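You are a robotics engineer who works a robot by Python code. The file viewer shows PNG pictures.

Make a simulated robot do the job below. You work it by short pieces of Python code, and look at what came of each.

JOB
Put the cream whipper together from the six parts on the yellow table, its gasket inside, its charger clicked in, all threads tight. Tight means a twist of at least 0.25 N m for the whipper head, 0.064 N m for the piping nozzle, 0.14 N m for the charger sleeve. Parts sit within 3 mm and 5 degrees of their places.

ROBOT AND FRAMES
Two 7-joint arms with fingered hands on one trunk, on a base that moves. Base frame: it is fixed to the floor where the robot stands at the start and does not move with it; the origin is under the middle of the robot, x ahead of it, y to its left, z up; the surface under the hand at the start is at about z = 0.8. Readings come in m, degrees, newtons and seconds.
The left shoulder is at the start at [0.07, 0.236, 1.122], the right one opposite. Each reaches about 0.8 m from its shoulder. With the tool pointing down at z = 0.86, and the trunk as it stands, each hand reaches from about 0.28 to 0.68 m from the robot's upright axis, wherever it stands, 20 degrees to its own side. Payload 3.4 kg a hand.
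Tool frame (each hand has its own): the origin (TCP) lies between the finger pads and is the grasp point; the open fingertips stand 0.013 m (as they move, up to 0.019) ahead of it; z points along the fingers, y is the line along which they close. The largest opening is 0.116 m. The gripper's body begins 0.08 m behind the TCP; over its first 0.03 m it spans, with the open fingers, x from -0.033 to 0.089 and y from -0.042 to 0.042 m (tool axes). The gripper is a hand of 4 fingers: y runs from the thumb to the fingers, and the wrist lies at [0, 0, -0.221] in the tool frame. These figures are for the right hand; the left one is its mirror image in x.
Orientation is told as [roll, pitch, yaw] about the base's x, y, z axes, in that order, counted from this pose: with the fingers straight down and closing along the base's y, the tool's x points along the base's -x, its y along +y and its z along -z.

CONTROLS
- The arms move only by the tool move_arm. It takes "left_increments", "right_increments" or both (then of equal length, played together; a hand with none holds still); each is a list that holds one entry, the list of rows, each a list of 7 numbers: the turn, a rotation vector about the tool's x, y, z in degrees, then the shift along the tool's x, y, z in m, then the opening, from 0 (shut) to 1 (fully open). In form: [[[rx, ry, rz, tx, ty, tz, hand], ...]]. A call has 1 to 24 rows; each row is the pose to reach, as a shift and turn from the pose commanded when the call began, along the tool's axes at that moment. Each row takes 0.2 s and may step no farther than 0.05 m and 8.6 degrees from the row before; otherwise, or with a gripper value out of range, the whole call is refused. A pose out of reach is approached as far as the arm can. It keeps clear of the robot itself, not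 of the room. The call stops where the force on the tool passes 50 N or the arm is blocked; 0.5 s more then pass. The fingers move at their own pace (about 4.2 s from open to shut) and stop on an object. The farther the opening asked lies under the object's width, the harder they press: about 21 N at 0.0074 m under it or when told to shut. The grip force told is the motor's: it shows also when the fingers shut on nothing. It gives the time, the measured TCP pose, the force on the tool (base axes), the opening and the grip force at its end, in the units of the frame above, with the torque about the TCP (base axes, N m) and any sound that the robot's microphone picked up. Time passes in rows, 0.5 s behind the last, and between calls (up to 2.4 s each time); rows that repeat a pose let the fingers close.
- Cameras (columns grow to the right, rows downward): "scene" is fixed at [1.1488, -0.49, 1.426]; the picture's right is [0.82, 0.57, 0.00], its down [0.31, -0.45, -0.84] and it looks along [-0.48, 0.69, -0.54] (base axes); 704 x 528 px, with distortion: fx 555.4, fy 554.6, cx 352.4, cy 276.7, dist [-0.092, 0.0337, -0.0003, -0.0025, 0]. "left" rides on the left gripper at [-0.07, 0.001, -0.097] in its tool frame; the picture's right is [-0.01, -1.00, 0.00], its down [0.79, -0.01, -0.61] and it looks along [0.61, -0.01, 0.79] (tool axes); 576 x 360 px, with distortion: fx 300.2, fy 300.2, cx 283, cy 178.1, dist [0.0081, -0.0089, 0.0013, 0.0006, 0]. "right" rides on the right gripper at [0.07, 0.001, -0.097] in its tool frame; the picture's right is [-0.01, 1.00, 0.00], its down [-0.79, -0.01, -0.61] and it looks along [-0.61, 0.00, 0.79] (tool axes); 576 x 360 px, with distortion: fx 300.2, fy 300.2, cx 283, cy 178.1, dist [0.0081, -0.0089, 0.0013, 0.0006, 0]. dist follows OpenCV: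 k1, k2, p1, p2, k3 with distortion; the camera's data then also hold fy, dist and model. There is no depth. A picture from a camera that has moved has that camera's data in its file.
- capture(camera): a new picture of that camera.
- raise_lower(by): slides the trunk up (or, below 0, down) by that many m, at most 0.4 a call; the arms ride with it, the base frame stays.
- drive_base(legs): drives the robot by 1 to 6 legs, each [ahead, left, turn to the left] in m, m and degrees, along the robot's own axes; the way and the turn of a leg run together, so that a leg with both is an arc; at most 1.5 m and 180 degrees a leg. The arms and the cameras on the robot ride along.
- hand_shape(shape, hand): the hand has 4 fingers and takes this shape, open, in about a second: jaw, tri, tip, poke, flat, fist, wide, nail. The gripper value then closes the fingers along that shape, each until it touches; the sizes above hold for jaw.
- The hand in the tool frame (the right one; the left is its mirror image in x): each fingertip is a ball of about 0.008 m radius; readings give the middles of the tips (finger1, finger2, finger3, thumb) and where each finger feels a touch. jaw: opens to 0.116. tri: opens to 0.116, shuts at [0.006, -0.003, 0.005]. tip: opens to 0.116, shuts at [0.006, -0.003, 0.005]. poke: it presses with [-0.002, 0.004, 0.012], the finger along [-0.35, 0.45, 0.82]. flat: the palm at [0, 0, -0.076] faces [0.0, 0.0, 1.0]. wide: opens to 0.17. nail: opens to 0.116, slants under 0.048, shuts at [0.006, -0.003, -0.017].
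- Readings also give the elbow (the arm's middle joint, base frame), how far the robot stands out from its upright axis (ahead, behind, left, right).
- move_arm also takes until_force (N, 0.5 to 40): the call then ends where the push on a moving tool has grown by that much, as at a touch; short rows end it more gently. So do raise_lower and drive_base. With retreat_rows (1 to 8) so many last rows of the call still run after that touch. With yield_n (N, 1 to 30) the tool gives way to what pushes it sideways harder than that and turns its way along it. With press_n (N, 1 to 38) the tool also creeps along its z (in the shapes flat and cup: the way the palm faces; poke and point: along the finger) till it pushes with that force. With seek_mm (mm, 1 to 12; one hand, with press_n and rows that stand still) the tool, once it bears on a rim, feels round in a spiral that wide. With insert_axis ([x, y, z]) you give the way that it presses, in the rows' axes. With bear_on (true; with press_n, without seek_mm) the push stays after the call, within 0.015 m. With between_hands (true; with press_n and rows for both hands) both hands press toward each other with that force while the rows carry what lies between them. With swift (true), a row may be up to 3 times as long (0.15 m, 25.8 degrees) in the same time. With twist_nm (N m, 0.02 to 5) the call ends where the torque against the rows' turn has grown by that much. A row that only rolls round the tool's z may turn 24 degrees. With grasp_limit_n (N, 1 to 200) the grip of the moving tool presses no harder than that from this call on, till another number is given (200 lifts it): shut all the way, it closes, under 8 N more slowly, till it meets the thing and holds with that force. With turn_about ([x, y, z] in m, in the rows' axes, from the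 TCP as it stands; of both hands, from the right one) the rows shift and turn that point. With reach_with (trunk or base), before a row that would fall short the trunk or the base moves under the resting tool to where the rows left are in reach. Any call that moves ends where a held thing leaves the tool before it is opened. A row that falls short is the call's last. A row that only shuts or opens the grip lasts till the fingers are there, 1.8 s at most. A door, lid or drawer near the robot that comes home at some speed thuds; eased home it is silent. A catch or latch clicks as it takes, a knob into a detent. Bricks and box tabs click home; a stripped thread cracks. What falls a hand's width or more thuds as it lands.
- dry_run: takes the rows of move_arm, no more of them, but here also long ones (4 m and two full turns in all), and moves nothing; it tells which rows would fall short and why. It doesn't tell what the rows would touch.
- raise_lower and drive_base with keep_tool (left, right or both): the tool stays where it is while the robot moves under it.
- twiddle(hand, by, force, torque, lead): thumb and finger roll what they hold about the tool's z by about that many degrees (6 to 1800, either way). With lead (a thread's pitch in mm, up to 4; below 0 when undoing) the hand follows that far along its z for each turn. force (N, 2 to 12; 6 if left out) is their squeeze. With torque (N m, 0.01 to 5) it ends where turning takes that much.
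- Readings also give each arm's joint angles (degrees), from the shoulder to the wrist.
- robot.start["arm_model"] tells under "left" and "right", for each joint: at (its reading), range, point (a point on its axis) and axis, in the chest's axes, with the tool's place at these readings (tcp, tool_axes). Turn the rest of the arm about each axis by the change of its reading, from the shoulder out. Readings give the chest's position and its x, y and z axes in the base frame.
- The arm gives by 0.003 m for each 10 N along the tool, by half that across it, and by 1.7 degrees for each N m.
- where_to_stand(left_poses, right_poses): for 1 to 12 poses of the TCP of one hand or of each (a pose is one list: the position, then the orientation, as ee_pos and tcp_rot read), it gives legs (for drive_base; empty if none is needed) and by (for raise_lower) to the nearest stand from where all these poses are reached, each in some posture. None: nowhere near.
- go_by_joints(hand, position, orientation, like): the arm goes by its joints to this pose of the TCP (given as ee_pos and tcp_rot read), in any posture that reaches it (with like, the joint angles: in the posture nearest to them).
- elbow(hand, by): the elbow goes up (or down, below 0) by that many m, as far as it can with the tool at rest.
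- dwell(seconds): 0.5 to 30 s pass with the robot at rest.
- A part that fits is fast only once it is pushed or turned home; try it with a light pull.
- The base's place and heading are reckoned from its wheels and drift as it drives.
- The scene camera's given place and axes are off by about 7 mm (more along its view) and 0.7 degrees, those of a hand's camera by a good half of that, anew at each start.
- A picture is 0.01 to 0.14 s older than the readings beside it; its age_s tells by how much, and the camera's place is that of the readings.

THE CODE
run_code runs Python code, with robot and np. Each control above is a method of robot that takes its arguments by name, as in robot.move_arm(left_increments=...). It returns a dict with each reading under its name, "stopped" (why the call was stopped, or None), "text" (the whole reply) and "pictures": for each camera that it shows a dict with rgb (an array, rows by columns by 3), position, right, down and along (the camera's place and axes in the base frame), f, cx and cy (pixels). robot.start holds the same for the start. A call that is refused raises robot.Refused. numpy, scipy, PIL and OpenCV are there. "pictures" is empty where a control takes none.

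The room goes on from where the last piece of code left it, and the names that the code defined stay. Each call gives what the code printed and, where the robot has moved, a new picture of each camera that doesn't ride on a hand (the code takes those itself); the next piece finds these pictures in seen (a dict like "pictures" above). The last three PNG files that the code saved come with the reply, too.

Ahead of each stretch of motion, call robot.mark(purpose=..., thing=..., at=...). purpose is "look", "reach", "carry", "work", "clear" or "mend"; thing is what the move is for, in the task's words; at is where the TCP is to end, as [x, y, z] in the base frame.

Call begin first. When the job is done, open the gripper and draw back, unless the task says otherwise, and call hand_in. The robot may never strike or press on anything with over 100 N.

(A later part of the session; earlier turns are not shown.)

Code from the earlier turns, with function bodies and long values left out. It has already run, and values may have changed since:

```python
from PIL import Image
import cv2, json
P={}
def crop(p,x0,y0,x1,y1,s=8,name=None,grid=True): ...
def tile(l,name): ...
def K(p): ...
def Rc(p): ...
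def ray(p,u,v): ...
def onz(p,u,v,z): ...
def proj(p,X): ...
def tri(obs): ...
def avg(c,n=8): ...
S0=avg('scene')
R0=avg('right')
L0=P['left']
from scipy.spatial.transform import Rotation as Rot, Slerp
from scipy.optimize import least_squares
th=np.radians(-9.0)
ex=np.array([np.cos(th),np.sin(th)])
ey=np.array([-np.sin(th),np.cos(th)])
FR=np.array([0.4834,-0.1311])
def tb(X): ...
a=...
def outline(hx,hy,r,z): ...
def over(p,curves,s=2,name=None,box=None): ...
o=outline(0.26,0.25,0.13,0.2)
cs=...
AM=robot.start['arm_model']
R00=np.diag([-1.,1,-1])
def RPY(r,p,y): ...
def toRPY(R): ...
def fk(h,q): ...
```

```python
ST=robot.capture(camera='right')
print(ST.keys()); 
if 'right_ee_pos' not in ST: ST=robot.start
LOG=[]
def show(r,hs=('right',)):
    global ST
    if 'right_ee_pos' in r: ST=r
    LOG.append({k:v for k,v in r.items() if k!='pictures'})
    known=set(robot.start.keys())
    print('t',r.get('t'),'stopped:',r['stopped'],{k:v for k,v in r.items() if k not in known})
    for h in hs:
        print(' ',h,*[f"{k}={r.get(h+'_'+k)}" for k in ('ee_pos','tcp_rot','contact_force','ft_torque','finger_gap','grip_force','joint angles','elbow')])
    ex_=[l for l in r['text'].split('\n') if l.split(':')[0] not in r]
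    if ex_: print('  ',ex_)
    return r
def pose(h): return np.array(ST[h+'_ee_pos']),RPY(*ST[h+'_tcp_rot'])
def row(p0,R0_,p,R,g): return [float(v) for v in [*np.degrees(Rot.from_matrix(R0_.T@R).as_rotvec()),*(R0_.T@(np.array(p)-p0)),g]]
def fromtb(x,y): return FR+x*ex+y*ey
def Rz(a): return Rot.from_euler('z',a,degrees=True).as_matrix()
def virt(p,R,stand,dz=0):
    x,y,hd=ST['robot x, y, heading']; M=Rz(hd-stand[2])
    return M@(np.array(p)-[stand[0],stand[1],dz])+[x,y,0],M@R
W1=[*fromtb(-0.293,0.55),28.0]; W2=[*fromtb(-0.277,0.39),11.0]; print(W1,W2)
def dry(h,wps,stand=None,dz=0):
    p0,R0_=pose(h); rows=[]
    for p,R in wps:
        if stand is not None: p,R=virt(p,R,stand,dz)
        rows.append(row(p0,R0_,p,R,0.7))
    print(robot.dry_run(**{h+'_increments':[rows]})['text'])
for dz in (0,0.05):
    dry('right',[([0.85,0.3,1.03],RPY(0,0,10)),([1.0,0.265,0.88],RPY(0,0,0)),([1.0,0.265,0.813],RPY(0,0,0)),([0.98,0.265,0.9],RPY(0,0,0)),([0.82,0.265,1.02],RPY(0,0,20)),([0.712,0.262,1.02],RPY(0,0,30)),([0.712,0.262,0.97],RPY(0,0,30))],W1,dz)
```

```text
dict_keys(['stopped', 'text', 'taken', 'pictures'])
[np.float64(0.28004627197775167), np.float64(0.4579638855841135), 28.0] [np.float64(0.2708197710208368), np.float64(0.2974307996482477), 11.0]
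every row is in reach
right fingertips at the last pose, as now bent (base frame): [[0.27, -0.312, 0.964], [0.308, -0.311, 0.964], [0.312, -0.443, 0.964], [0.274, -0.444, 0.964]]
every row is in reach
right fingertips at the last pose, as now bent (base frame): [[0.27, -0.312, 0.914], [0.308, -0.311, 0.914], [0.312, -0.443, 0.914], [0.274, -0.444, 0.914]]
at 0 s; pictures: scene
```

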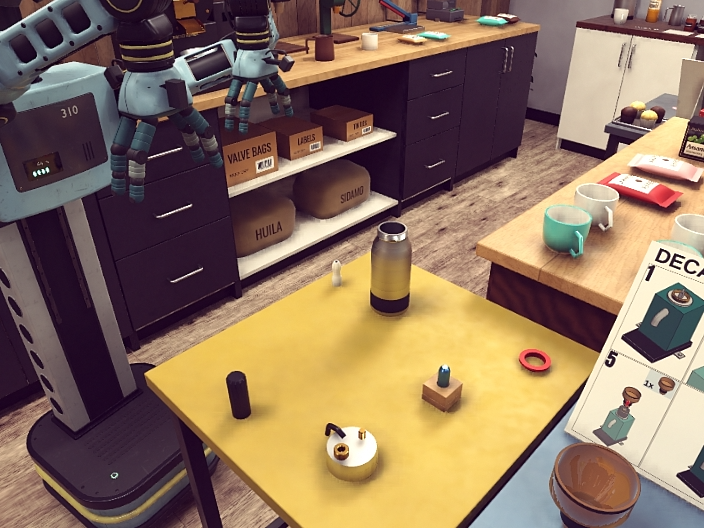

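```python
def side(az):
    z=np.array([np.cos(np.radians(az)),np.sin(np.radians(az)),0]); x=np.array([0,0,-1.]); return np.array([x,np.cross(z,x),z]).T
B=np.array([0.712,0.262,0.8])
for dz in (0.08,0.14):
  for az in (-55,-70):
    Rs=side(az); g=B+[0,0,0.06]
    print('L',dz,az,toRPY(Rs)); dry('left',[(g-0.1*Rs[:,2]+[0,0,0.02],Rs),(g,Rs)],W2,dz)
  print('R',dz)
  dry('right',[([0.864,-0.083,0.95],RPY(0,0,90)),([0.864,-0.083,0.82],RPY(0,0,170)),([0.75,0.2,1.03],RPY(0,0,280)),([0.712,0.262,0.98],RPY(0,0,310)),([0.712,0.262,0.98],RPY(0,0,160)),([0.712,0.262,0.98],RPY(0,0,10)),([0.712,0.262,1.05],RPY(0,0,60)),([0.585,0.262,1.0],RPY(0,0,100)),([0.585,0.262,0.84],RPY(0,0,100))],W2,dz)
  dry('right',[([0.91,0.09,0.95],RPY(0,0,0)),([0.91,0.09,0.86],RPY(0,0,0)),([0.712,0.262,1.06],RPY(0,0,60)),([0.675,-0.104,0.87],RPY(0,0,120)),([0.712,0.262,1.14],RPY(0,0,250))],W2,dz)
```

```text
solution.py:74: UserWarning: Gimbal lock detected. Setting third angle to zero since it is not possible to uniquely determine all angles.
L 0.08 -55 [-55. -90.   0.]
left hand would fall short: row 1, 2 (row 1: joint 4 at its end (1 is at the shoulder); short by 0.288 m and 71.0 degrees; another posture of the arm reaches the last pose; with reach_with the robot looks for a place from which the rows are in reach)
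left fingertips at the last pose, as now bent (base frame): [[0.491, -0.098, 0.8], [0.491, -0.098, 0.762], [0.37, -0.152, 0.762], [0.37, -0.152, 0.8]]
L 0.08 -70 [-70. -90.   0.]
every row is in reach
left fingertips at the last pose, as now bent (base frame): [[0.494, -0.115, 0.8], [0.494, -0.115, 0.762], [0.364, -0.136, 0.762], [0.364, -0.136, 0.8]]
R 0.08
right hand would fall short: row 3, 4, 5 (row 3: joint 3, 7 at its end (1 is at the shoulder); short by 0.07 m and 48.0 degrees; another posture of the arm reaches the last pose; with reach_with the robot looks for a place from which the rows are in reach)
right fingertips at the last pose, as now bent (base frame): [[0.237, -0.114, 0.755], [0.238, -0.076, 0.755], [0.37, -0.078, 0.755], [0.369, -0.116, 0.755]]
right hand would fall short: row 5 (row 5: joint 3, 7 at its end (1 is at the shoulder); short by 0.17 m and 86.0 degrees; another posture of the arm reaches the last pose; with reach_with the robot looks for a place from which the rows are in reach)
right fingertips at the last pose, as now bent (base frame): [[0.494, -0.139, 1.055], [0.475, -0.171, 1.055], [0.362, -0.103, 1.055], [0.381, -0.071, 1.055]]
L 0.14 -55 [-55. -90.   0.]
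left hand would fall short: row 1, 2 (row 1: joint 4 at its end (1 is at the shoulder); short by 0.325 m and 73.0 degrees; another posture of the arm reaches the last pose; with reach_with the robot looks for a place from which the rows are in reach)
left fingertips at the last pose, as now bent (base frame): [[0.491, -0.098, 0.74], [0.491, -0.098, 0.702], [0.37, -0.152, 0.702], [0.37, -0.152, 0.74]]
L 0.14 -70 [-70. -90.   0.]
every row is in reach
left fingertips at the last pose, as now bent (base frame): [[0.494, -0.115, 0.74], [0.494, -0.115, 0.702], [0.364, -0.136, 0.702], [0.364, -0.136, 0.74]]
R 0.14
right hand would fall short: row 3, 4, 5 (row 3: joint 3, 7 at its end (1 is at the shoulder); short by 0.074 m and 51.0 degrees; another posture of the arm reaches the last pose; with reach_with the robot looks for a place from which the rows are in reach)
right fingertips at the last pose, as now bent (base frame): [[0.237, -0.114, 0.695], [0.238, -0.076, 0.695], [0.37, -0.078, 0.695], [0.369, -0.116, 0.695]]
right hand would fall short: row 5 (row 5: joint 7 at its end (1 is at the shoulder); short by 0.183 m and 92.0 degrees; another posture of the arm reaches the last pose; with reach_with the robot looks for a place from which the rows are in reach)
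right fingertips at the last pose, as now bent (base frame): [[0.494, -0.139, 0.995], [0.475, -0.171, 0.995], [0.362, -0.103, 0.995], [0.381, -0.071, 0.995]]
at 0 s; pictures: scene
```

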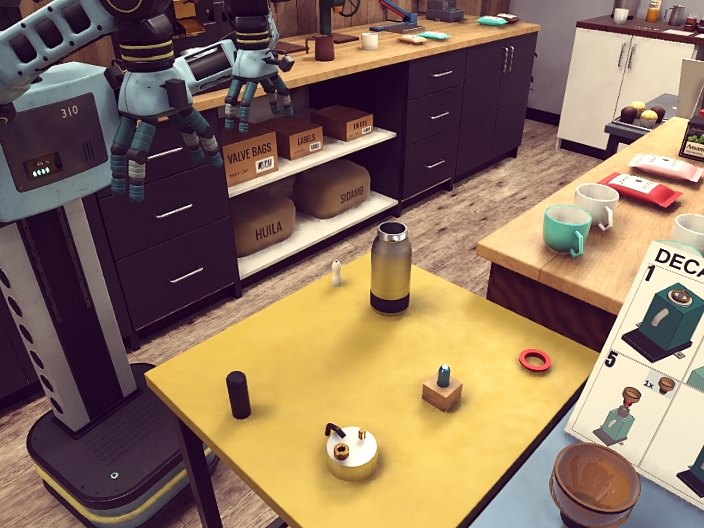

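```python
import warnings; warnings.filterwarnings('ignore')
def leg_to(x,y,hd):
    x0,y0,h0=ST['robot x, y, heading']; d=(Rz(-h0)@[x-x0,y-y0,0])[:2]; t=np.radians(hd-h0)
    V=np.eye(2) if abs(t)<1e-6 else np.array([[np.sin(t),-(1-np.cos(t))],[1-np.cos(t),np.sin(t)]])/t
    a=np.linalg.solve(V,d); return [float(a[0]),float(a[1]),float(hd-h0)]
robot.mark(purpose='reach',thing='gasket',at=[1.0,0.265,0.813])
r=show(robot.drive_base(legs=[leg_to(0.17,0.274,28)]),('left','right')); print(r['robot x, y, heading'],r['chest position'],r['stands out'])
R1=avg('right',4); over(R1,[],2,'a.png')
x,y,hd=r['robot x, y, heading']
if abs(x-0.17)<0.02 and abs(y-0.274)<0.02:
    r=show(robot.drive_base(legs=[leg_to(*W1)]),('left','right')); print(r['robot x, y, heading'],r['chest position'],r['stands out'])
    R2=avg('right',4); over(R2,[],2,'b.png')
```

```text
t 2.9 stopped: None {}
  left ee_pos=[0.3541, 0.7097, 1.1023] tcp_rot=[-0.1, 0.2, 29.0] contact_force=[-0.3, -0.5, -0.3] ft_torque=[0.04, 0.01, -0.03] finger_gap=0.1158 grip_force=0.1 joint angles=[117.3, 67.6, -82.7, 112.2, -66.3, 115.2, -39.2] elbow=[0.0907, 0.783, 1.1852]
  right ee_pos=[0.6932, 0.4793, 1.156] tcp_rot=[-0.1, 0.2, 29.0] contact_force=[-0.8, -0.1, 0.5] ft_torque=[-0.01, -0.04, 0.02] finger_gap=0.1159 grip_force=0.1 joint angles=[118.5, -3.2, -93.8, 24.0, -72.8, 113.6, 119.9] elbow=[0.5265, 0.2566, 1.2542]
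[0.1598, 0.2722, 29.0] [0.1642, 0.2759, 1.1219] [0.613, 0.263, 0.546, 0.291]
t 5.3 stopped: None {}
  left ee_pos=[0.4821, 0.8868, 1.1024] tcp_rot=[-0.1, 0.1, 27.8] contact_force=[0.2, -0.8, -0.1] ft_torque=[-0.02, 0.0, 0.01] finger_gap=0.1158 grip_force=0.1 joint angles=[117.3, 67.6, -82.7, 112.3, -66.3, 115.2, -39.2] elbow=[0.2218, 0.9644, 1.1851]
  right ee_pos=[0.8164, 0.6506, 1.1566] tcp_rot=[-0.1, 0.0, 27.9] contact_force=[0.1, -0.3, 0.2] ft_torque=[0.01, 0.04, 0.0] finger_gap=0.1159 grip_force=0.0 joint angles=[118.5, -3.2, -93.8, 24.0, -72.8, 113.6, 119.9] elbow=[0.6436, 0.4294, 1.2508]
[0.2843, 0.4548, 27.9] [0.2851, 0.457, 1.1216] [0.613, 0.263, 0.546, 0.291]
at 5 s; pictures: scene, a.png, b.png
```

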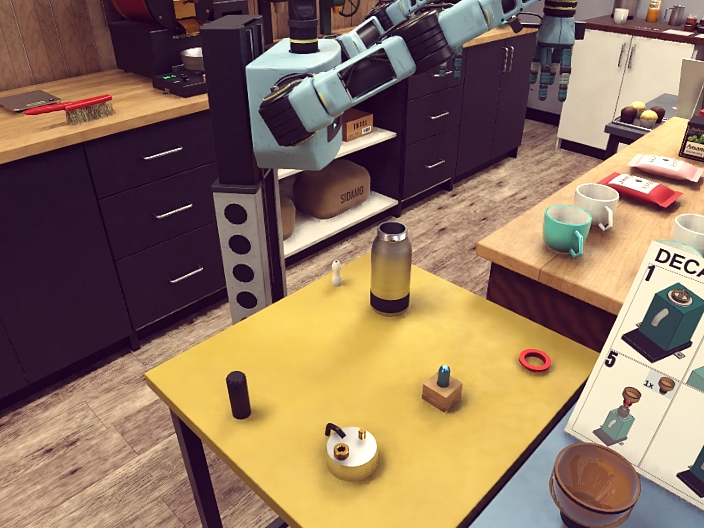

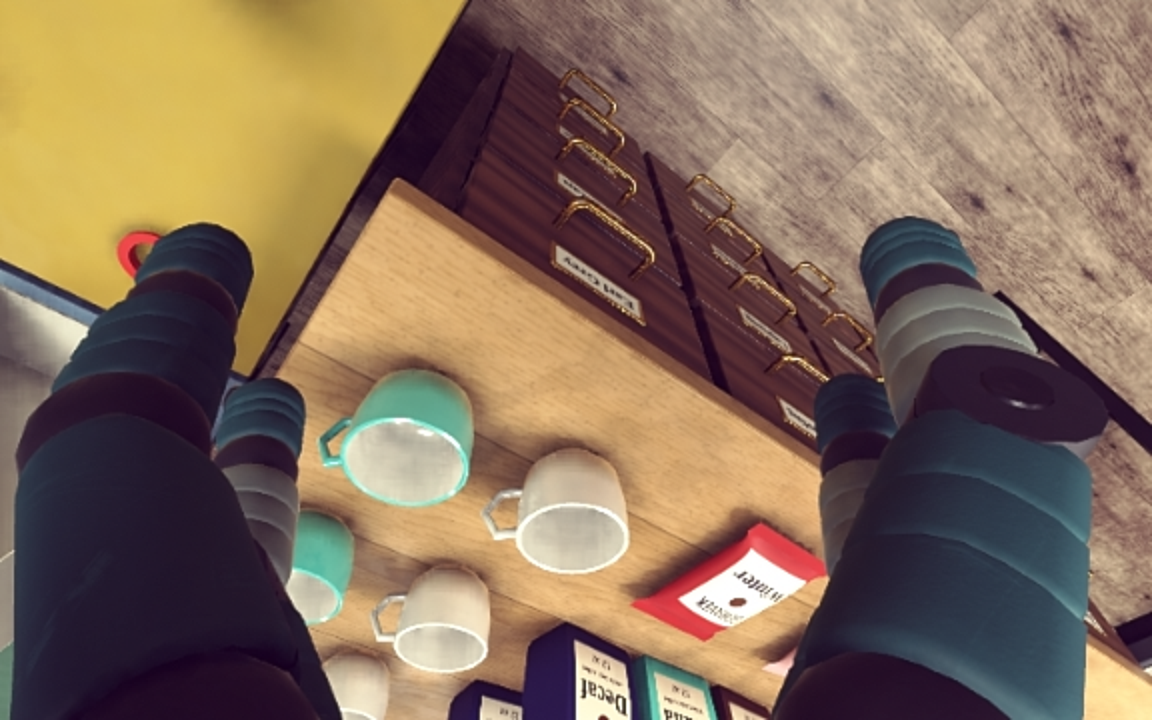

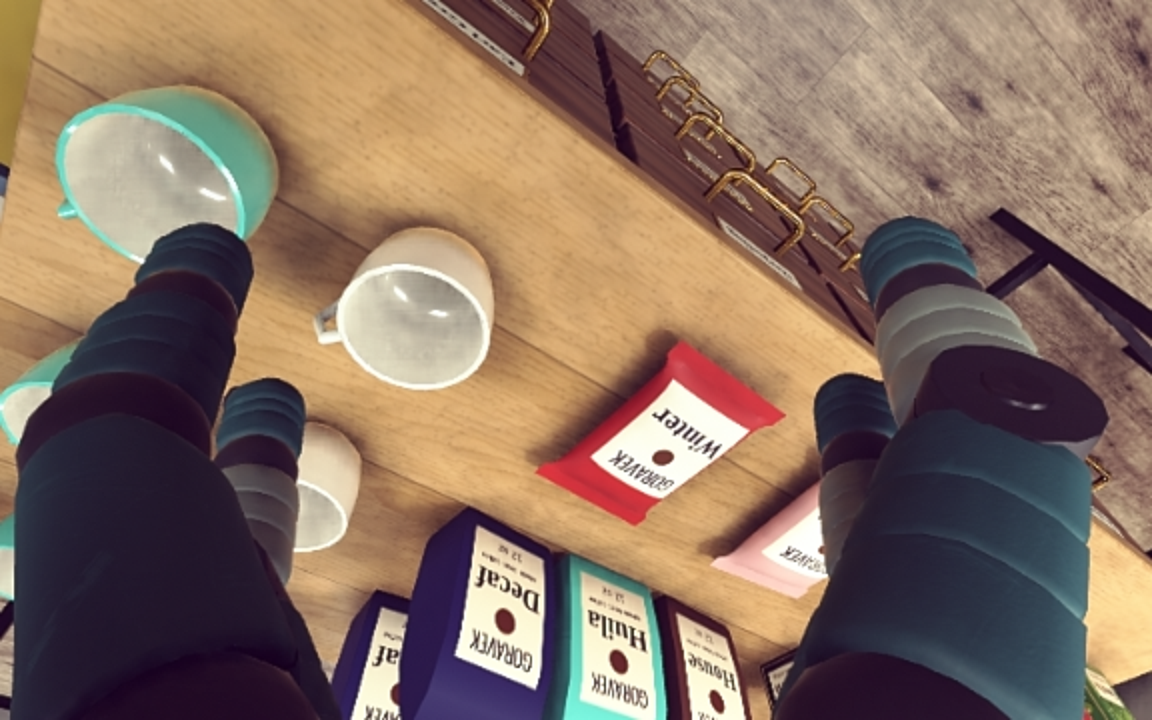

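```python
from scipy.interpolate import PchipInterpolator
GR={'left':1.0,'right':1.0}
def plan(h,wps,step=0.04,ang=7.5,ease=True,roll=20):
    # wps: (p,R,g); smooth path through them
    p0,R0_=pose(h); Ps=[p0]+[np.array(w[0],float) for w in wps]; Rs=[R0_]+[w[1] for w in wps]; Gs=[GR[h]]+[w[2] for w in wps]
    s=[0]
    for i in range(1,len(Ps)):
        a=np.degrees(Rot.from_matrix(Rs[i-1].T@Rs[i]).magnitude()); s.append(s[-1]+max(np.linalg.norm(Ps[i]-Ps[i-1])/step,a/ang,1e-3))
    s=np.array(s); f=PchipInterpolator(s,np.array(Ps)); sl=Slerp(s,Rot.from_matrix(Rs))
    ss=np.linspace(0,s[-1],400); pp=f(ss); rr=sl(ss)
    d=np.maximum(np.linalg.norm(np.diff(pp,axis=0),axis=1)/step,np.degrees((rr[:-1].inv()*rr[1:]).magnitude())/ang)+1e-9; L=np.r_[0,np.cumsum(d)]
    n=max(1,int(np.ceil(L[-1]+(0.9 if ease and L[-1]>1 else 0)))); w=np.ones(n)
    if ease and n>2: w[0]=w[-1]=0.55
    u=np.clip(np.interp(np.cumsum(w)/w.sum()*L[-1],L,ss),0,s[-1])
    return [(f(x),sl(x).as_matrix(),float(np.interp(x,s,Gs))) for x in u]
def rows_of(h,pl):
    p0,R0_=pose(h); return [row(p0,R0_,*w) for w in pl]
def run(pls,check=True,**kw):
    n=max(len(v) for v in pls.values())
    pls={h:v+[v[-1]]*(n-len(v)) for h,v in pls.items()}
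    k=int(np.ceil(n/24)); m=int(np.ceil(n/k))
    for i in range(0,n,m):
        a={h+'_increments':[rows_of(h,v[i:i+m])] for h,v in pls.items()}
        if check:
            t=robot.dry_run(**a)['text']
            if 'every row is in reach' not in t: print('DRY',t); raise Exception('short')
        r=show(robot.move_arm(**a,**kw),tuple(pls))
        for h,v in pls.items(): GR[h]=v[i:i+m][-1][2]
        if r['stopped']: break
    return r
def go(h,wps,step=0.04,ang=7.5,ease=True,**kw): return run({h:plan(h,wps,step,ang,ease)},**kw)
robot.mark(purpose='reach',thing='gasket',at=[1.0,0.265,0.813])
r=go('right',[([0.86,0.42,1.11],RPY(0,0,8),0.85),([0.93,0.28,0.98],RPY(0,0,-9),0.72)])
print(r['chest position'],r['right_fingertips'],r['pictures'].keys())
R3=avg('right',4); over(R3,[[[1.0,0.265,0.81]]],2,'a.png'); S3=avg('scene',4); ST3=ST
```

```text
t 8.5 stopped: None {"right joints allow a turn about the tool's z of": [30.0, -300.0]}
  right ee_pos=[0.9292, 0.2776, 0.9774] tcp_rot=[-0.1, -0.1, -8.8] contact_force=[-0.2, -0.1, 0.3] ft_torque=[0.0, 0.07, 0.03] finger_gap=0.0827 grip_force=0.0 joint angles=[117.6, 69.3, -112.3, 80.4, -81.4, 95.0, 136.4] elbow=[0.6715, 0.1127, 1.1697]
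[0.2843, 0.4557, 1.1222] [[0.019, 0.049, 0.004], [-0.0189, 0.0491, 0.0044], [-0.0195, -0.0502, 0.0039], [0.0192, -0.0495, 0.005]] dict_keys([])
at 9 s; pictures: scene, a.png
```

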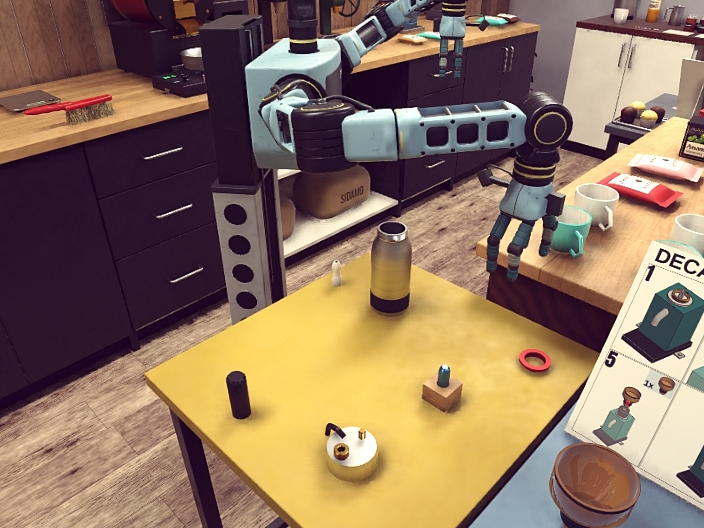

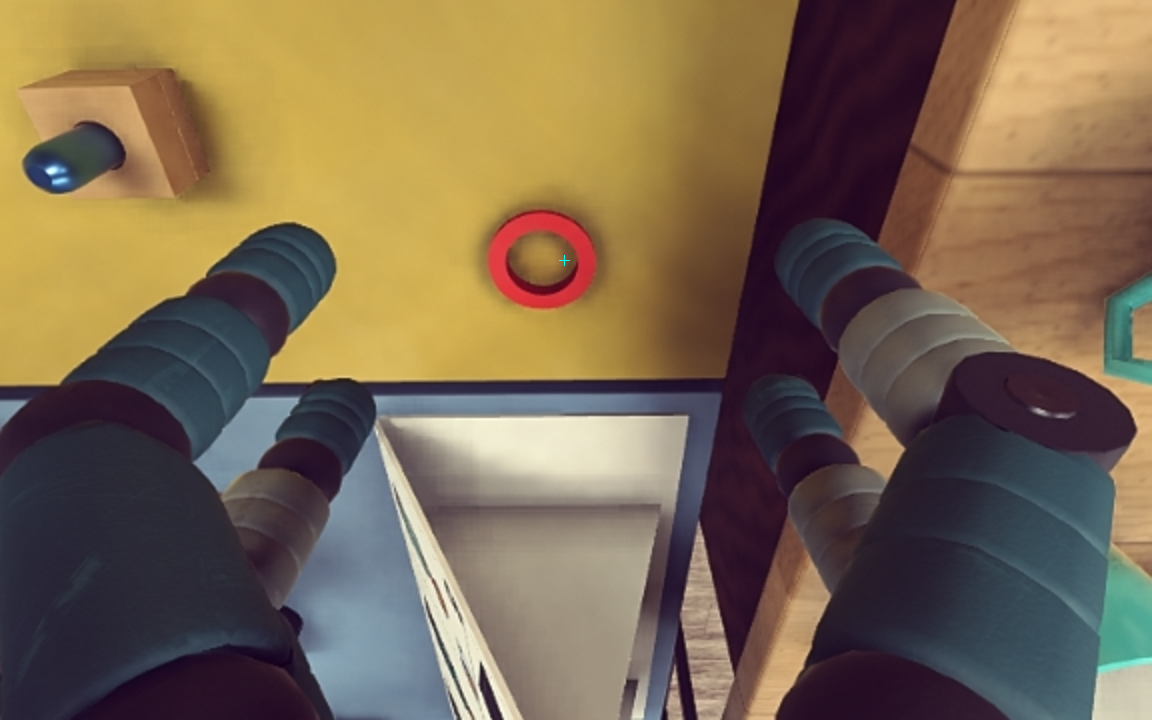

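```python
from scipy.ndimage import map_coordinates, gaussian_filter
def circ(c,r,n=60,a0=0,a1=360):
    a=np.radians(np.linspace(a0,a1,n,endpoint=False)); return np.array(c)+r*np.c_[np.cos(a),np.sin(a),0*a]
def edges(p,c,r,img=None,w=3,a0=0,a1=360,n=72,sign=0):
    # subpixel edge points near a projected horizontal circle
    I=p['rgb'].astype(float) if img is None else img[...,None].astype(float)
    q=proj(p,circ(c,r,n,a0,a1)); q2=proj(p,circ(c,r,n,a0+0.5,a1+0.5)); t=q2-q; nn=np.c_[t[:,1],-t[:,0]]; nn/=np.linalg.norm(nn,axis=1)[:,None]
    nn*=np.sign(np.sum(nn*(q-proj(p,c)),1))[:,None]
    s=np.arange(-w,w+.01,0.1); out=[]
    for a,b in zip(q,nn):
        if not(w+1<a[0]<I.shape[1]-w-2 and w+1<a[1]<I.shape[0]-w-2): continue
        f=lambda d:np.array([map_coordinates(I[...,k],[a[1]+(s+d)*b[1],a[0]+(s+d)*b[0]],order=1) for k in range(I.shape[2])])
        g=f(0.8)-f(-0.8); g=np.linalg.norm(g,axis=0) if sign==0 else sign*g.sum(0)
        g=gaussian_filter(g,4); i=g.argmax()
        if 0<i<len(s)-1: out.append(a+s[i]*b)
    return np.array(out)
def fitc(p,pts,z):
    X=np.array([onz(p,u,v,z)[:2] for u,v in pts]); c=X.mean(0)
    s=least_squares(lambda a:np.linalg.norm(X-a[:2],axis=1)-a[2],[*c,0.02],loss='soft_l1',f_scale=0.0002); return np.r_[s.x,np.median(np.abs(s.fun))]
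def ring(p,c,r,it=2,**kw):
    c=np.array(c,float)
    for i in range(it):
        e=edges(p,c,r,**kw); f=fitc(p,e,c[2]); c[:2]=f[:2]; r=f[2]
    return f,e
c=onz(R3,271,129.5,0.81); print(c)
g3,e3=ring(R3,c,0.0262,img=R3['rgb'][...,1],sign=1); print(g3)
def tipcirc(p,st,h,r=0.008):
    R=RPY(*st[h+'_tcp_rot']); out=[]
    for t in st[h+'_fingertips']:
        c=np.array(st[h+'_ee_pos'])+R@t; d=c-p['position']; d/=np.linalg.norm(d); u=np.cross(d,[0,0,1.]);u/=np.linalg.norm(u);v=np.cross(d,u)
        a=np.linspace(0,2*np.pi,40); out.append(c+r*(np.outer(np.cos(a),u)+np.outer(np.sin(a),v)))
    return out
over(S3,tipcirc(S3,ST3,'right'),8,'b.png',(470,190,580,290))
r=go('right',[([g3[0]-0.008,g3[1]+0.002,0.89],RPY(0,0,-9),0.66),([g3[0],g3[1],0.85],RPY(0,0,-9),0.60)])
R4=avg('right',4); S4=avg('scene',4); ST4=ST; print(r['chest position'],r['right_fingertips'])
over(R4,[circ([g3[0],g3[1],0.81],g3[2])]+tipcirc(R4,ST,'right'),2,'a.png')
```

```text
[0.9979 0.2544 0.81  ]
[0.9991 0.2538 0.0274 0.0002]
t 11.0 stopped: None {"right joints allow a turn about the tool's z of": [50.0, -290.0]}
  right ee_pos=[0.9982, 0.2558, 0.8523] tcp_rot=[0.1, 0.1, -9.4] contact_force=[0.2, 0.1, -0.9] ft_torque=[0.02, -0.06, 0.0] finger_gap=0.07 grip_force=0.0 joint angles=[96.3, 56.6, -112.7, 52.2, -76.3, 78.3, 120.8] elbow=[0.708, 0.1735, 1.1301]
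[0.2848, 0.4558, 1.1222] [[0.0189, 0.043, 0.0048], [-0.019, 0.0428, 0.0048], [-0.0187, -0.0424, 0.0053], [0.0188, -0.0429, 0.004]]
at 11 s; pictures: scene, b.png, a.png
```

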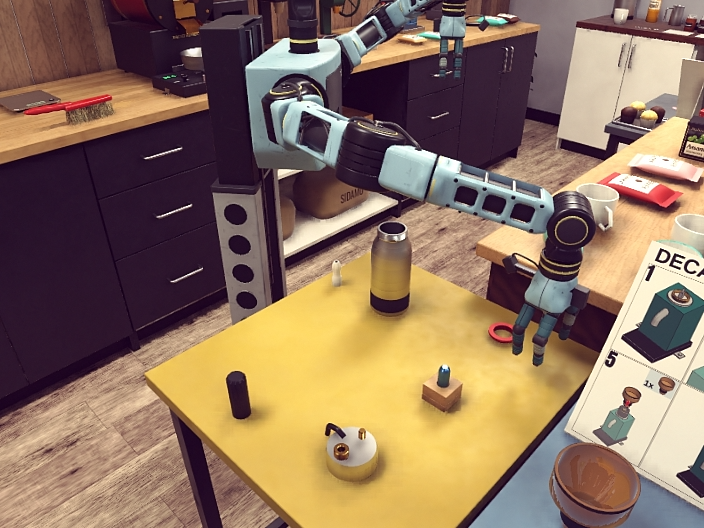

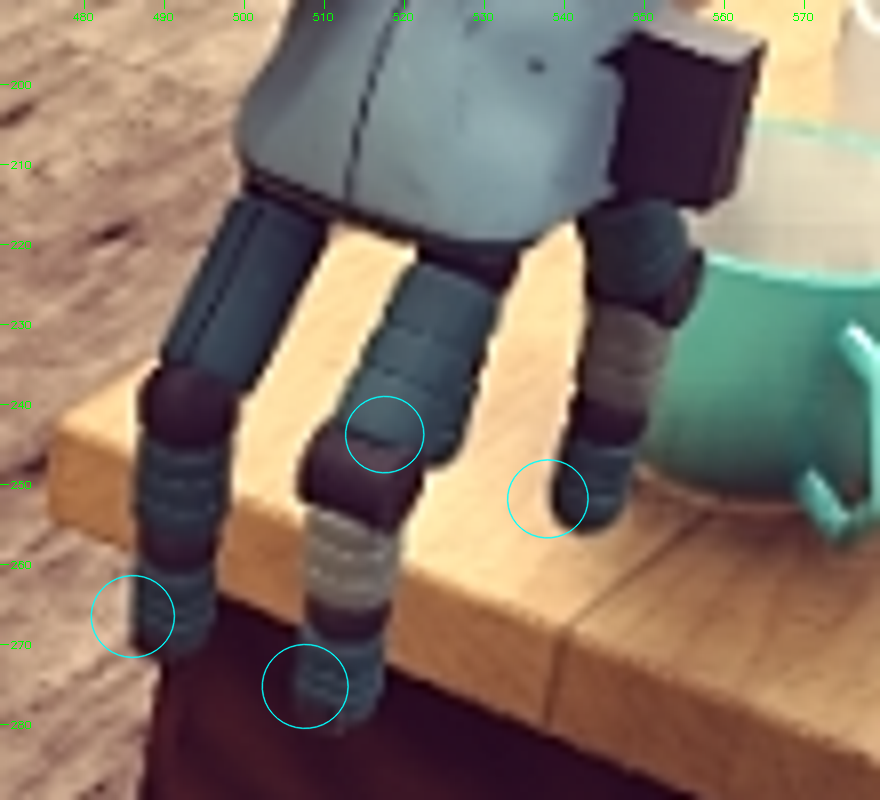

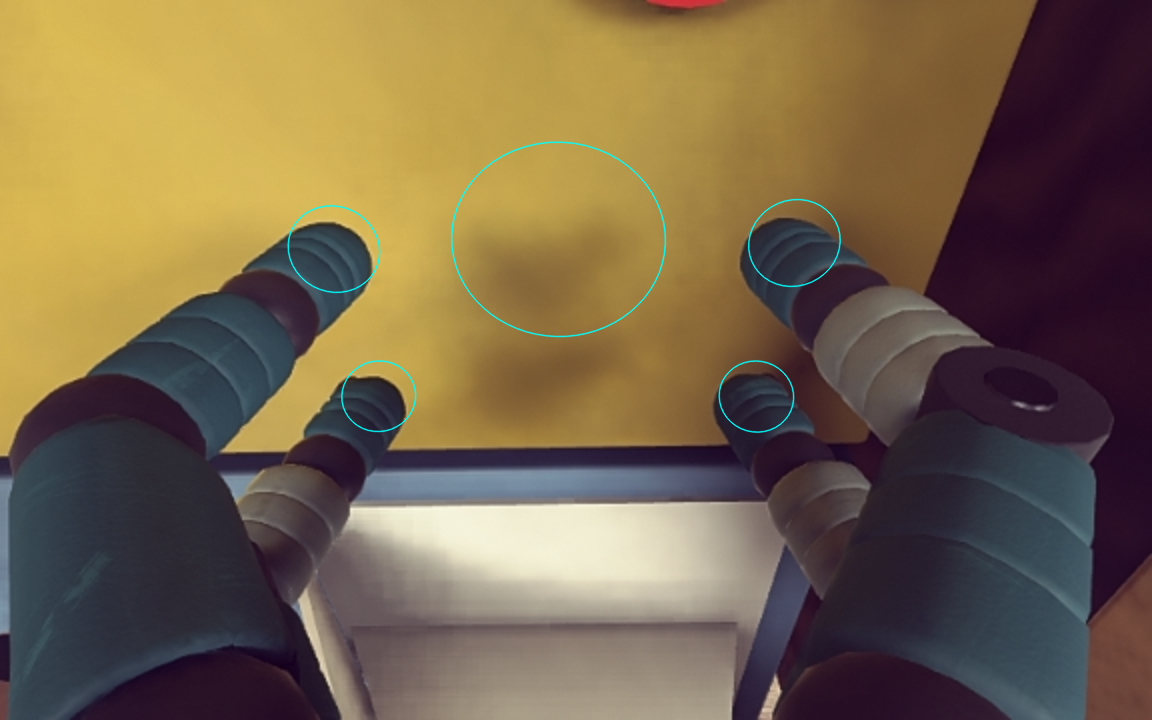

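```python
S5=avg('scene',6)
d=np.abs(S5['rgb'].astype(int)-S0['rgb']).max(2); Image.fromarray(np.clip(d*3,0,255).astype(np.uint8)).resize((1056,792)).save('a.png')
over(S5,tipcirc(S5,ST4,'right'),9,'b.png',(470,290,580,380))
print(onz(S5,503.5,332,0.81),onz(S0,534.7,359,0.81))
print(np.abs(S5['rgb'].astype(int)-S4['rgb']).max())
R5=avg('right',4); crop(R5,290,0,400,30,8,'c.png'); print(onz(R5,342,3.5,0.81))
print(LOG[-1]['text'])
```

```text
[0.9303 0.2994 0.81  ] [1.0024 0.2601 0.81  ]
3
[0.9502 0.2891 0.81  ]
t: 11.0
left_ee_pos: [0.4832, 0.8852, 1.1027]
left_tcp_rot: [-0.1, 0.1, 28.0]
left_contact_force: [0.8, 0.3, -0.4]
left_ft_torque: [0.02, -0.01, 0.02]
left_finger_gap: 0.1158
left_grip_force: 0.3
left_shape: jaw
left_fingertips: [[-0.0197, 0.0655, 0.0051], [0.0194, 0.0661, 0.0058], [0.0186, -0.0662, 0.0051], [-0.0193, -0.0654, 0.0054]]
left_joint angles: [117.2, 67.6, -82.7, 112.2, -66.3, 115.2, -39.3]
left_elbow: [0.2218, 0.9644, 1.1851]
right_ee_pos: [0.9982, 0.2558, 0.8523]
right_tcp_rot: [0.1, 0.1, -9.4]
right_contact_force: [0.2, 0.1, -0.9]
right_ft_torque: [0.02, -0.06, 0.0]
right_finger_gap: 0.07
right_grip_force: 0.0
right_shape: jaw
right_fingertips: [[0.0189, 0.043, 0.0048], [-0.019, 0.0428, 0.0048], [-0.0187, -0.0424, 0.0053], [0.0188, -0.0429, 0.004]]
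right_joint angles: [96.3, 56.6, -112.7, 52.2, -76.3, 78.3, 120.8]
right_elbow: [0.708, 0.1735, 1.1301]
right joints allow a turn about the tool's z of: [50.0, -290.0]
trunk travel left (down, up): [-0.629, 0.311]
robot x, y, heading: [0.2843, 0.4548, 27.9]
stands out: [0.603, 0.263, 0.545, 0.582]
chest position: [0.2848, 0.4558, 1.1222]
chest axes: [[0.8836, 0.4683, -0.0026], [-0.4683, 0.8836, 0.0004], [0.0025, 0.0009, 1.0]]
at 11 s; pictures: a.png, b.png, c.png
```

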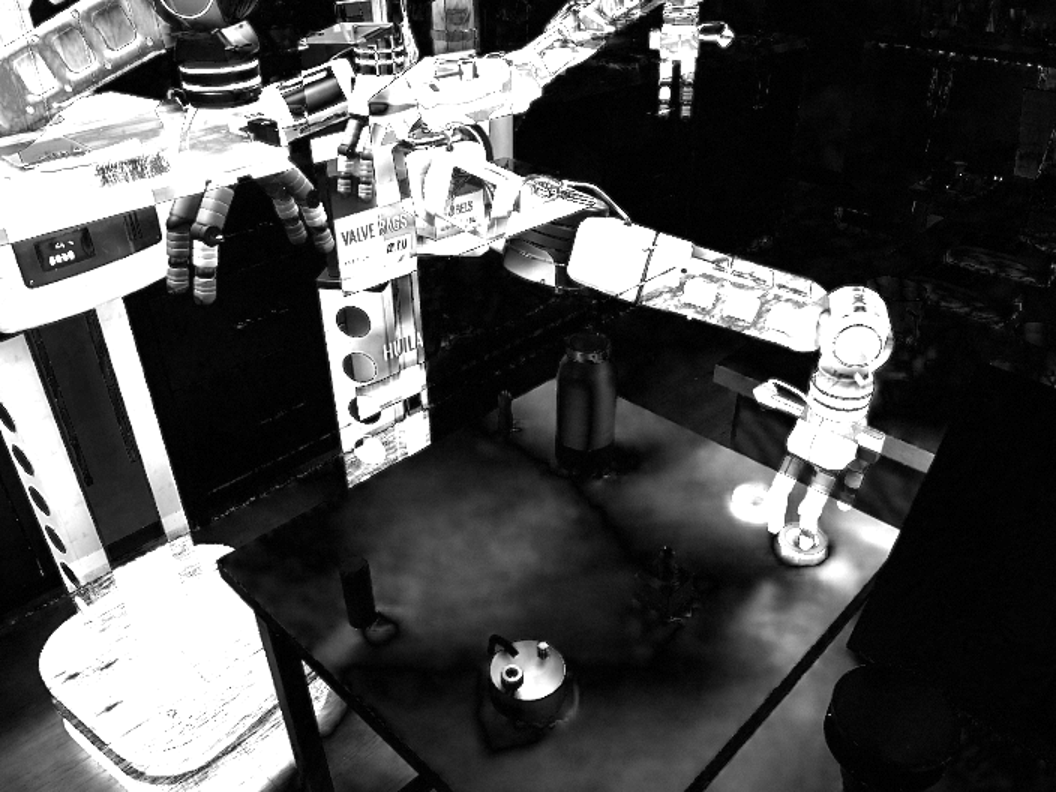

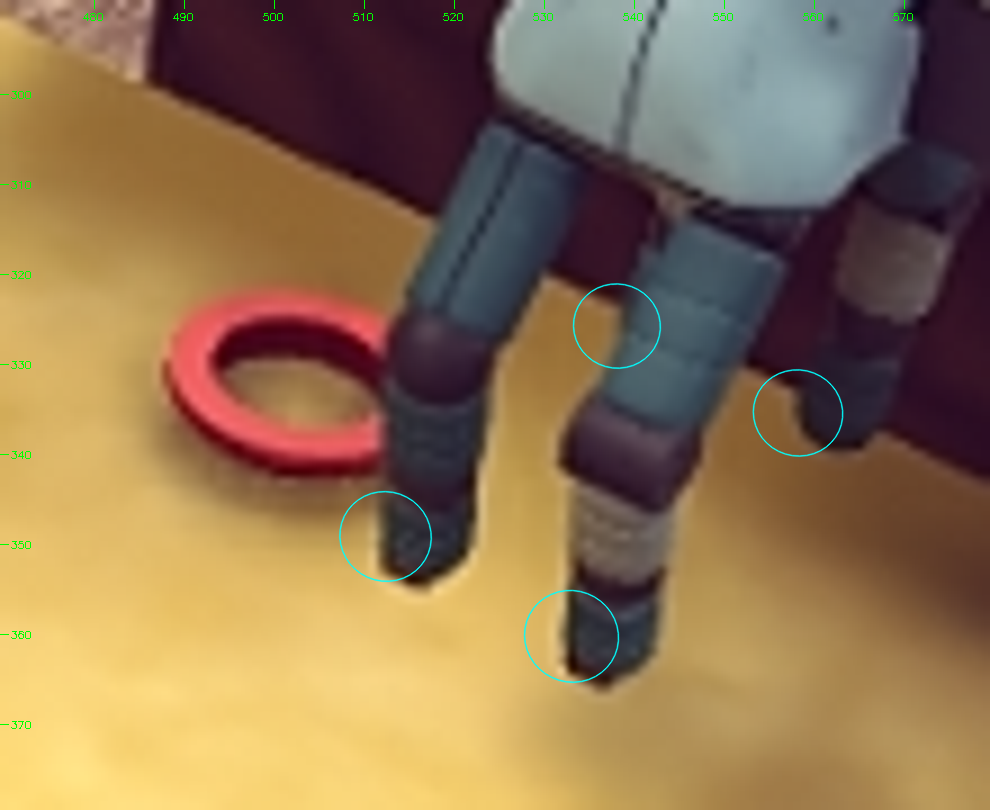

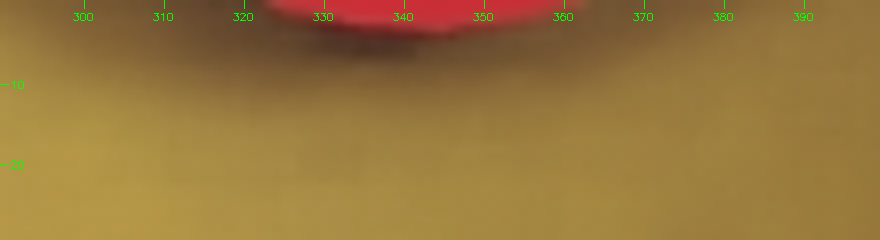

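```python
print('counter edge',tb(onz(R3,479,86,0.9)),tb(onz(R3,508,1,0.9)),tri([(R3,479,86),(S0,539.5,269.5)]),tb(np.array([0.924,0.293])))
robot.mark(purpose='reach',thing='gasket',at=[0.924,0.293,0.814])
r=go('right',[([0.923,0.293,0.845],RPY(0,0,-9),0.57)])
R6=avg('right',4); S6=avg('scene',4); ST6=ST; print(r['chest position'],r['right_fingertips'])
over(R6,[circ([0.923,0.293,0.81],g3[2])]+tipcirc(R6,ST,'right'),2,'a.png')
```

```text
counter edge [0.3711 0.5899] [0.327  0.5875] (array([0.9457, 0.3974, 0.896 ]), [array([2. , 2.2]), array([-0.9,  0.5])]) [0.3688 0.4878]
t 12.4 stopped: None {"right joints allow a turn about the tool's z of": [30.0, -310.0]}
  right ee_pos=[0.9244, 0.2921, 0.8462] tcp_rot=[0.2, 0.2, -8.8] contact_force=[-0.4, -0.3, 0.3] ft_torque=[-0.02, 0.01, 0.0] finger_gap=0.0661 grip_force=0.0 joint angles=[103.9, 68.5, -117.7, 83.0, -82.8, 75.8, 139.1] elbow=[0.6794, 0.1194, 1.1447]
[0.2845, 0.456, 1.1231] [[0.0191, 0.041, 0.0054], [-0.0196, 0.0416, 0.005], [-0.0189, -0.0412, 0.0052], [0.0188, -0.0397, 0.0048]]
at 12 s; pictures: scene, a.png
```

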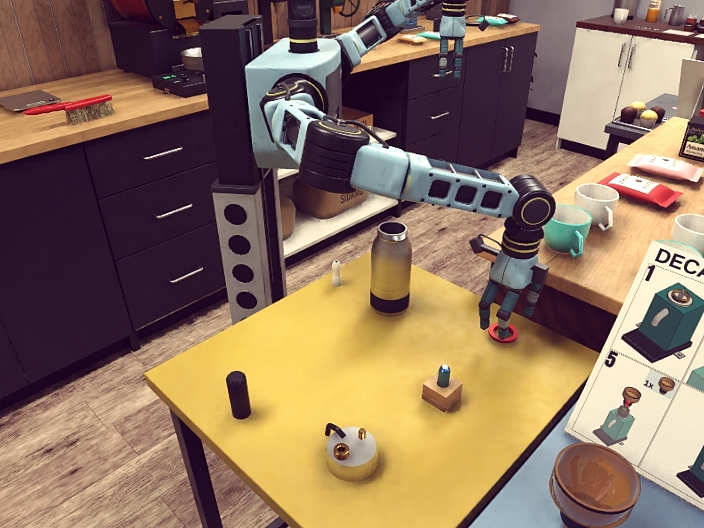

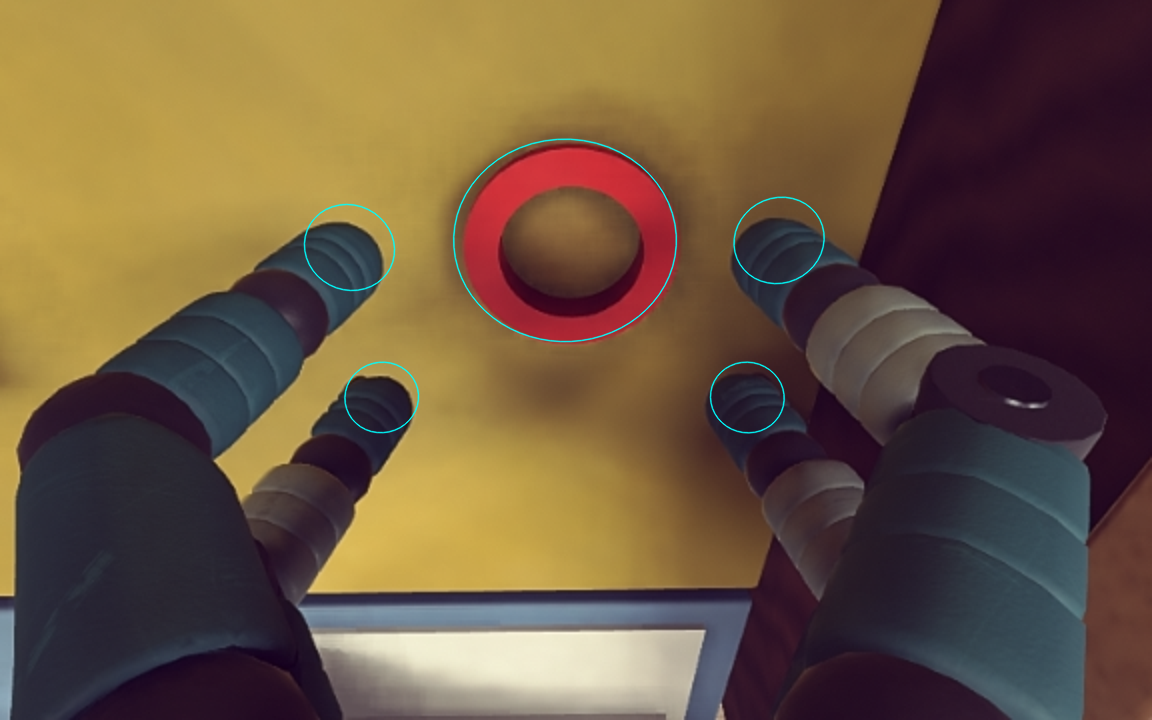

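```python
CAL={'right':np.array([0.0014,-0.003,0.001,0,0,0]),'left':np.zeros(6),'scene':np.zeros(6)}
def cal(p,c='right',v=None):
    v=CAL[c] if v is None else v
    q=dict(p); R=Rc(p); q['position']=np.array(p['position'])+R@v[:3]; R=R@Rot.from_rotvec(v[3:]).as_matrix()
    q['right'],q['down'],q['along']=R.T; return q
g6,e6=ring(R6,onz(R6,285,122.5,0.81),0.0265,img=R6['rgb'][...,0].astype(float)-R6['rgb'][...,1],sign=-1,w=4,it=3)
g3,e3=ring(R3,[g3[0],g3[1],0.81],0.027,img=R3['rgb'][...,0].astype(float)-R3['rgb'][...,1],sign=-1)
h6,f6=ring(R6,[g6[0],g6[1],0.81],0.018,img=R6['rgb'][...,0].astype(float)-R6['rgb'][...,1],sign=1)
h3,f3=ring(R3,[g3[0],g3[1],0.81],0.018,img=R3['rgb'][...,0].astype(float)-R3['rgb'][...,1],sign=1)
for z in (0.80,0.805,0.81,0.815): print(z,fitc(cal(R3),e3,z),fitc(cal(R6),e6,z),fitc(cal(R3),f3,z),fitc(cal(R6),f6,z))
# table's back edge and back-left corner in three views
def vedge(p,u,v0,v1):
    I=p['rgb'][v0:v1,u-3:u+4,0].astype(float).mean(1); g=-np.diff(I); i=g.argmax(); w=np.clip(g[max(i-2,0):i+3],0,None); return v0+0.5+np.sum(w*np.arange(max(i-2,0),i+3))/w.sum()
vs=[vedge(R3,270,180,200),vedge(R4,270,215,235),vedge(R6,270,285,305)]; print(vs)
for z in (0.79,0.795,0.8,0.805): print(z,[tb(onz(cal(p),270,v,z))[0].round(4) for p,v in zip((R3,R4,R6),vs)])
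crop(R6,220,60,350,185,7,'a.png')
```

```text
0.8 [1.0019 0.2543 0.0277 0.0002] [0.9269 0.2956 0.0284 0.0001] [1.0023 0.2542 0.0184 0.0001] [0.9271 0.2955 0.019  0.    ]
0.805 [0.9993 0.255  0.0272 0.0002] [0.9243 0.2959 0.0274 0.0001] [0.9996 0.2549 0.0181 0.0001] [0.9245 0.2959 0.0184 0.    ]
0.81 [0.9966 0.2556 0.0267 0.0002] [0.9217 0.2963 0.0264 0.0001] [0.997  0.2555 0.0178 0.0001] [0.9219 0.2963 0.0177 0.    ]
0.815 [0.994  0.2563 0.0262 0.0002] [0.9191 0.2967 0.0254 0.0001] [0.9943 0.2562 0.0174 0.0001] [0.9193 0.2966 0.017  0.    ]
[np.float64(189.54), np.float64(223.38591385331782), np.float64(294.75664527956)]
0.79 [np.float64(0.5375), np.float64(0.5378), np.float64(0.5431)]
0.795 [np.float64(0.5334), np.float64(0.5327), np.float64(0.535)]
0.8 [np.float64(0.5293), np.float64(0.5275), np.float64(0.5269)]
0.805 [np.float64(0.5251), np.float64(0.5224), np.float64(0.5188)]
at 12 s; pictures: a.png
```

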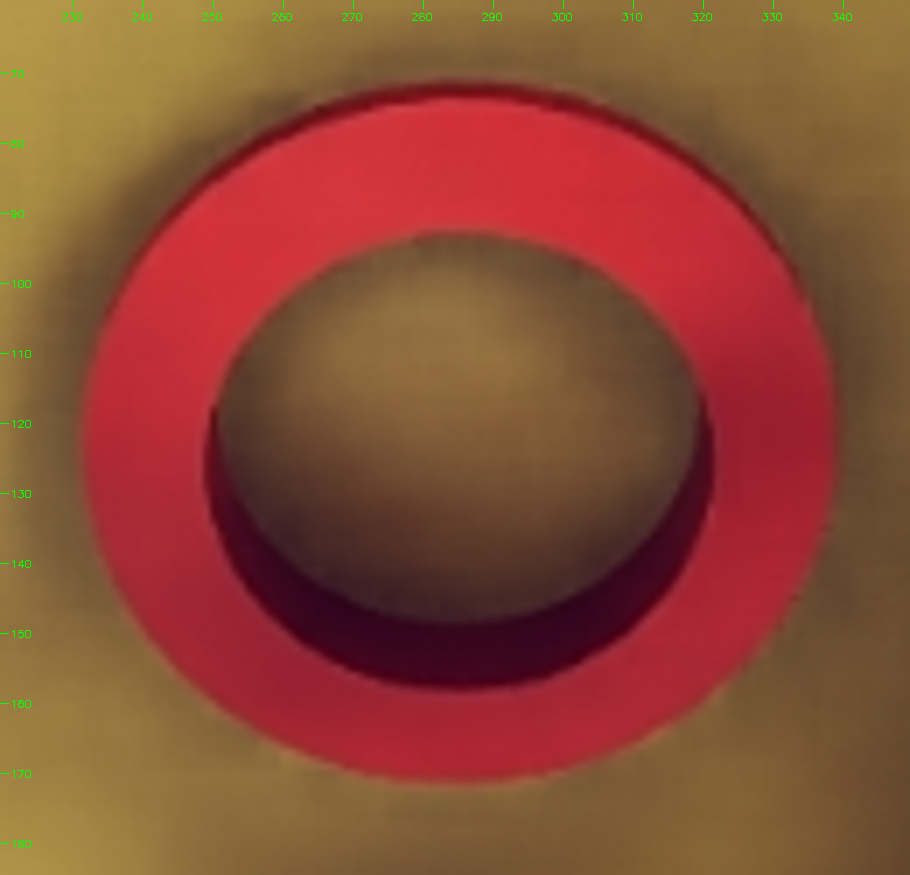

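```python
G=np.array([0.9228,0.2961]); Rg=RPY(0,0,-9)
pl=[([*G,0.835],Rg,0.53),([*G,0.826],Rg,0.49),([*G,0.820],Rg,0.46)]
r=run({'right':pl})
pl=[([*G,z],Rg,0.46) for z in np.arange(0.818,0.8065,-0.0012)]
r=run({'right':pl},until_force=2.0)
print(r['right_fingertips'])
R7=avg('right',4); ST7=ST; over(cal(R7),[circ([*G,0.808],0.0268)]+tipcirc(R7,ST,'right'),2,'a.png')
```

```text
t 13.5 stopped: None {"right joints allow a turn about the tool's z of": [30.0, -310.0]}
  right ee_pos=[0.9214, 0.2951, 0.8196] tcp_rot=[-0.1, 0.0, -8.8] contact_force=[0.1, -0.4, -0.4] ft_torque=[0.03, -0.01, -0.01] finger_gap=0.0525 grip_force=0.1 joint angles=[100.4, 67.3, -118.3, 82.4, -83.4, 72.1, 139.9] elbow=[0.6805, 0.1272, 1.1348]
t 15.3 stopped: stopped in row 7 (right hand): the force on the tool changed by as much as was asked; the commanded pose now lies on the row's line, as far along as the tool got {"right joints allow a turn about the tool's z of": [30.0, -310.0], 'stopped in row 7 (right hand)': "the force on the tool changed by as much as was asked; the commanded pose now lies on the row's line, as far along as the tool got"}
  right ee_pos=[0.9239, 0.296, 0.8133] tcp_rot=[-0.1, 0.1, -9.3] contact_force=[0.1, -0.2, 0.2] ft_torque=[-0.02, 0.01, 0.0] finger_gap=0.0529 grip_force=0.1 joint angles=[99.3, 66.5, -118.2, 81.4, -83.2, 71.2, 140.1] elbow=[0.6874, 0.1294, 1.1312]
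[[0.0185, 0.0349, 0.0043], [-0.0186, 0.0346, 0.0036], [-0.0191, -0.0357, 0.0049], [0.0192, -0.0341, 0.0039]]
at 15 s; pictures: scene, a.png
```

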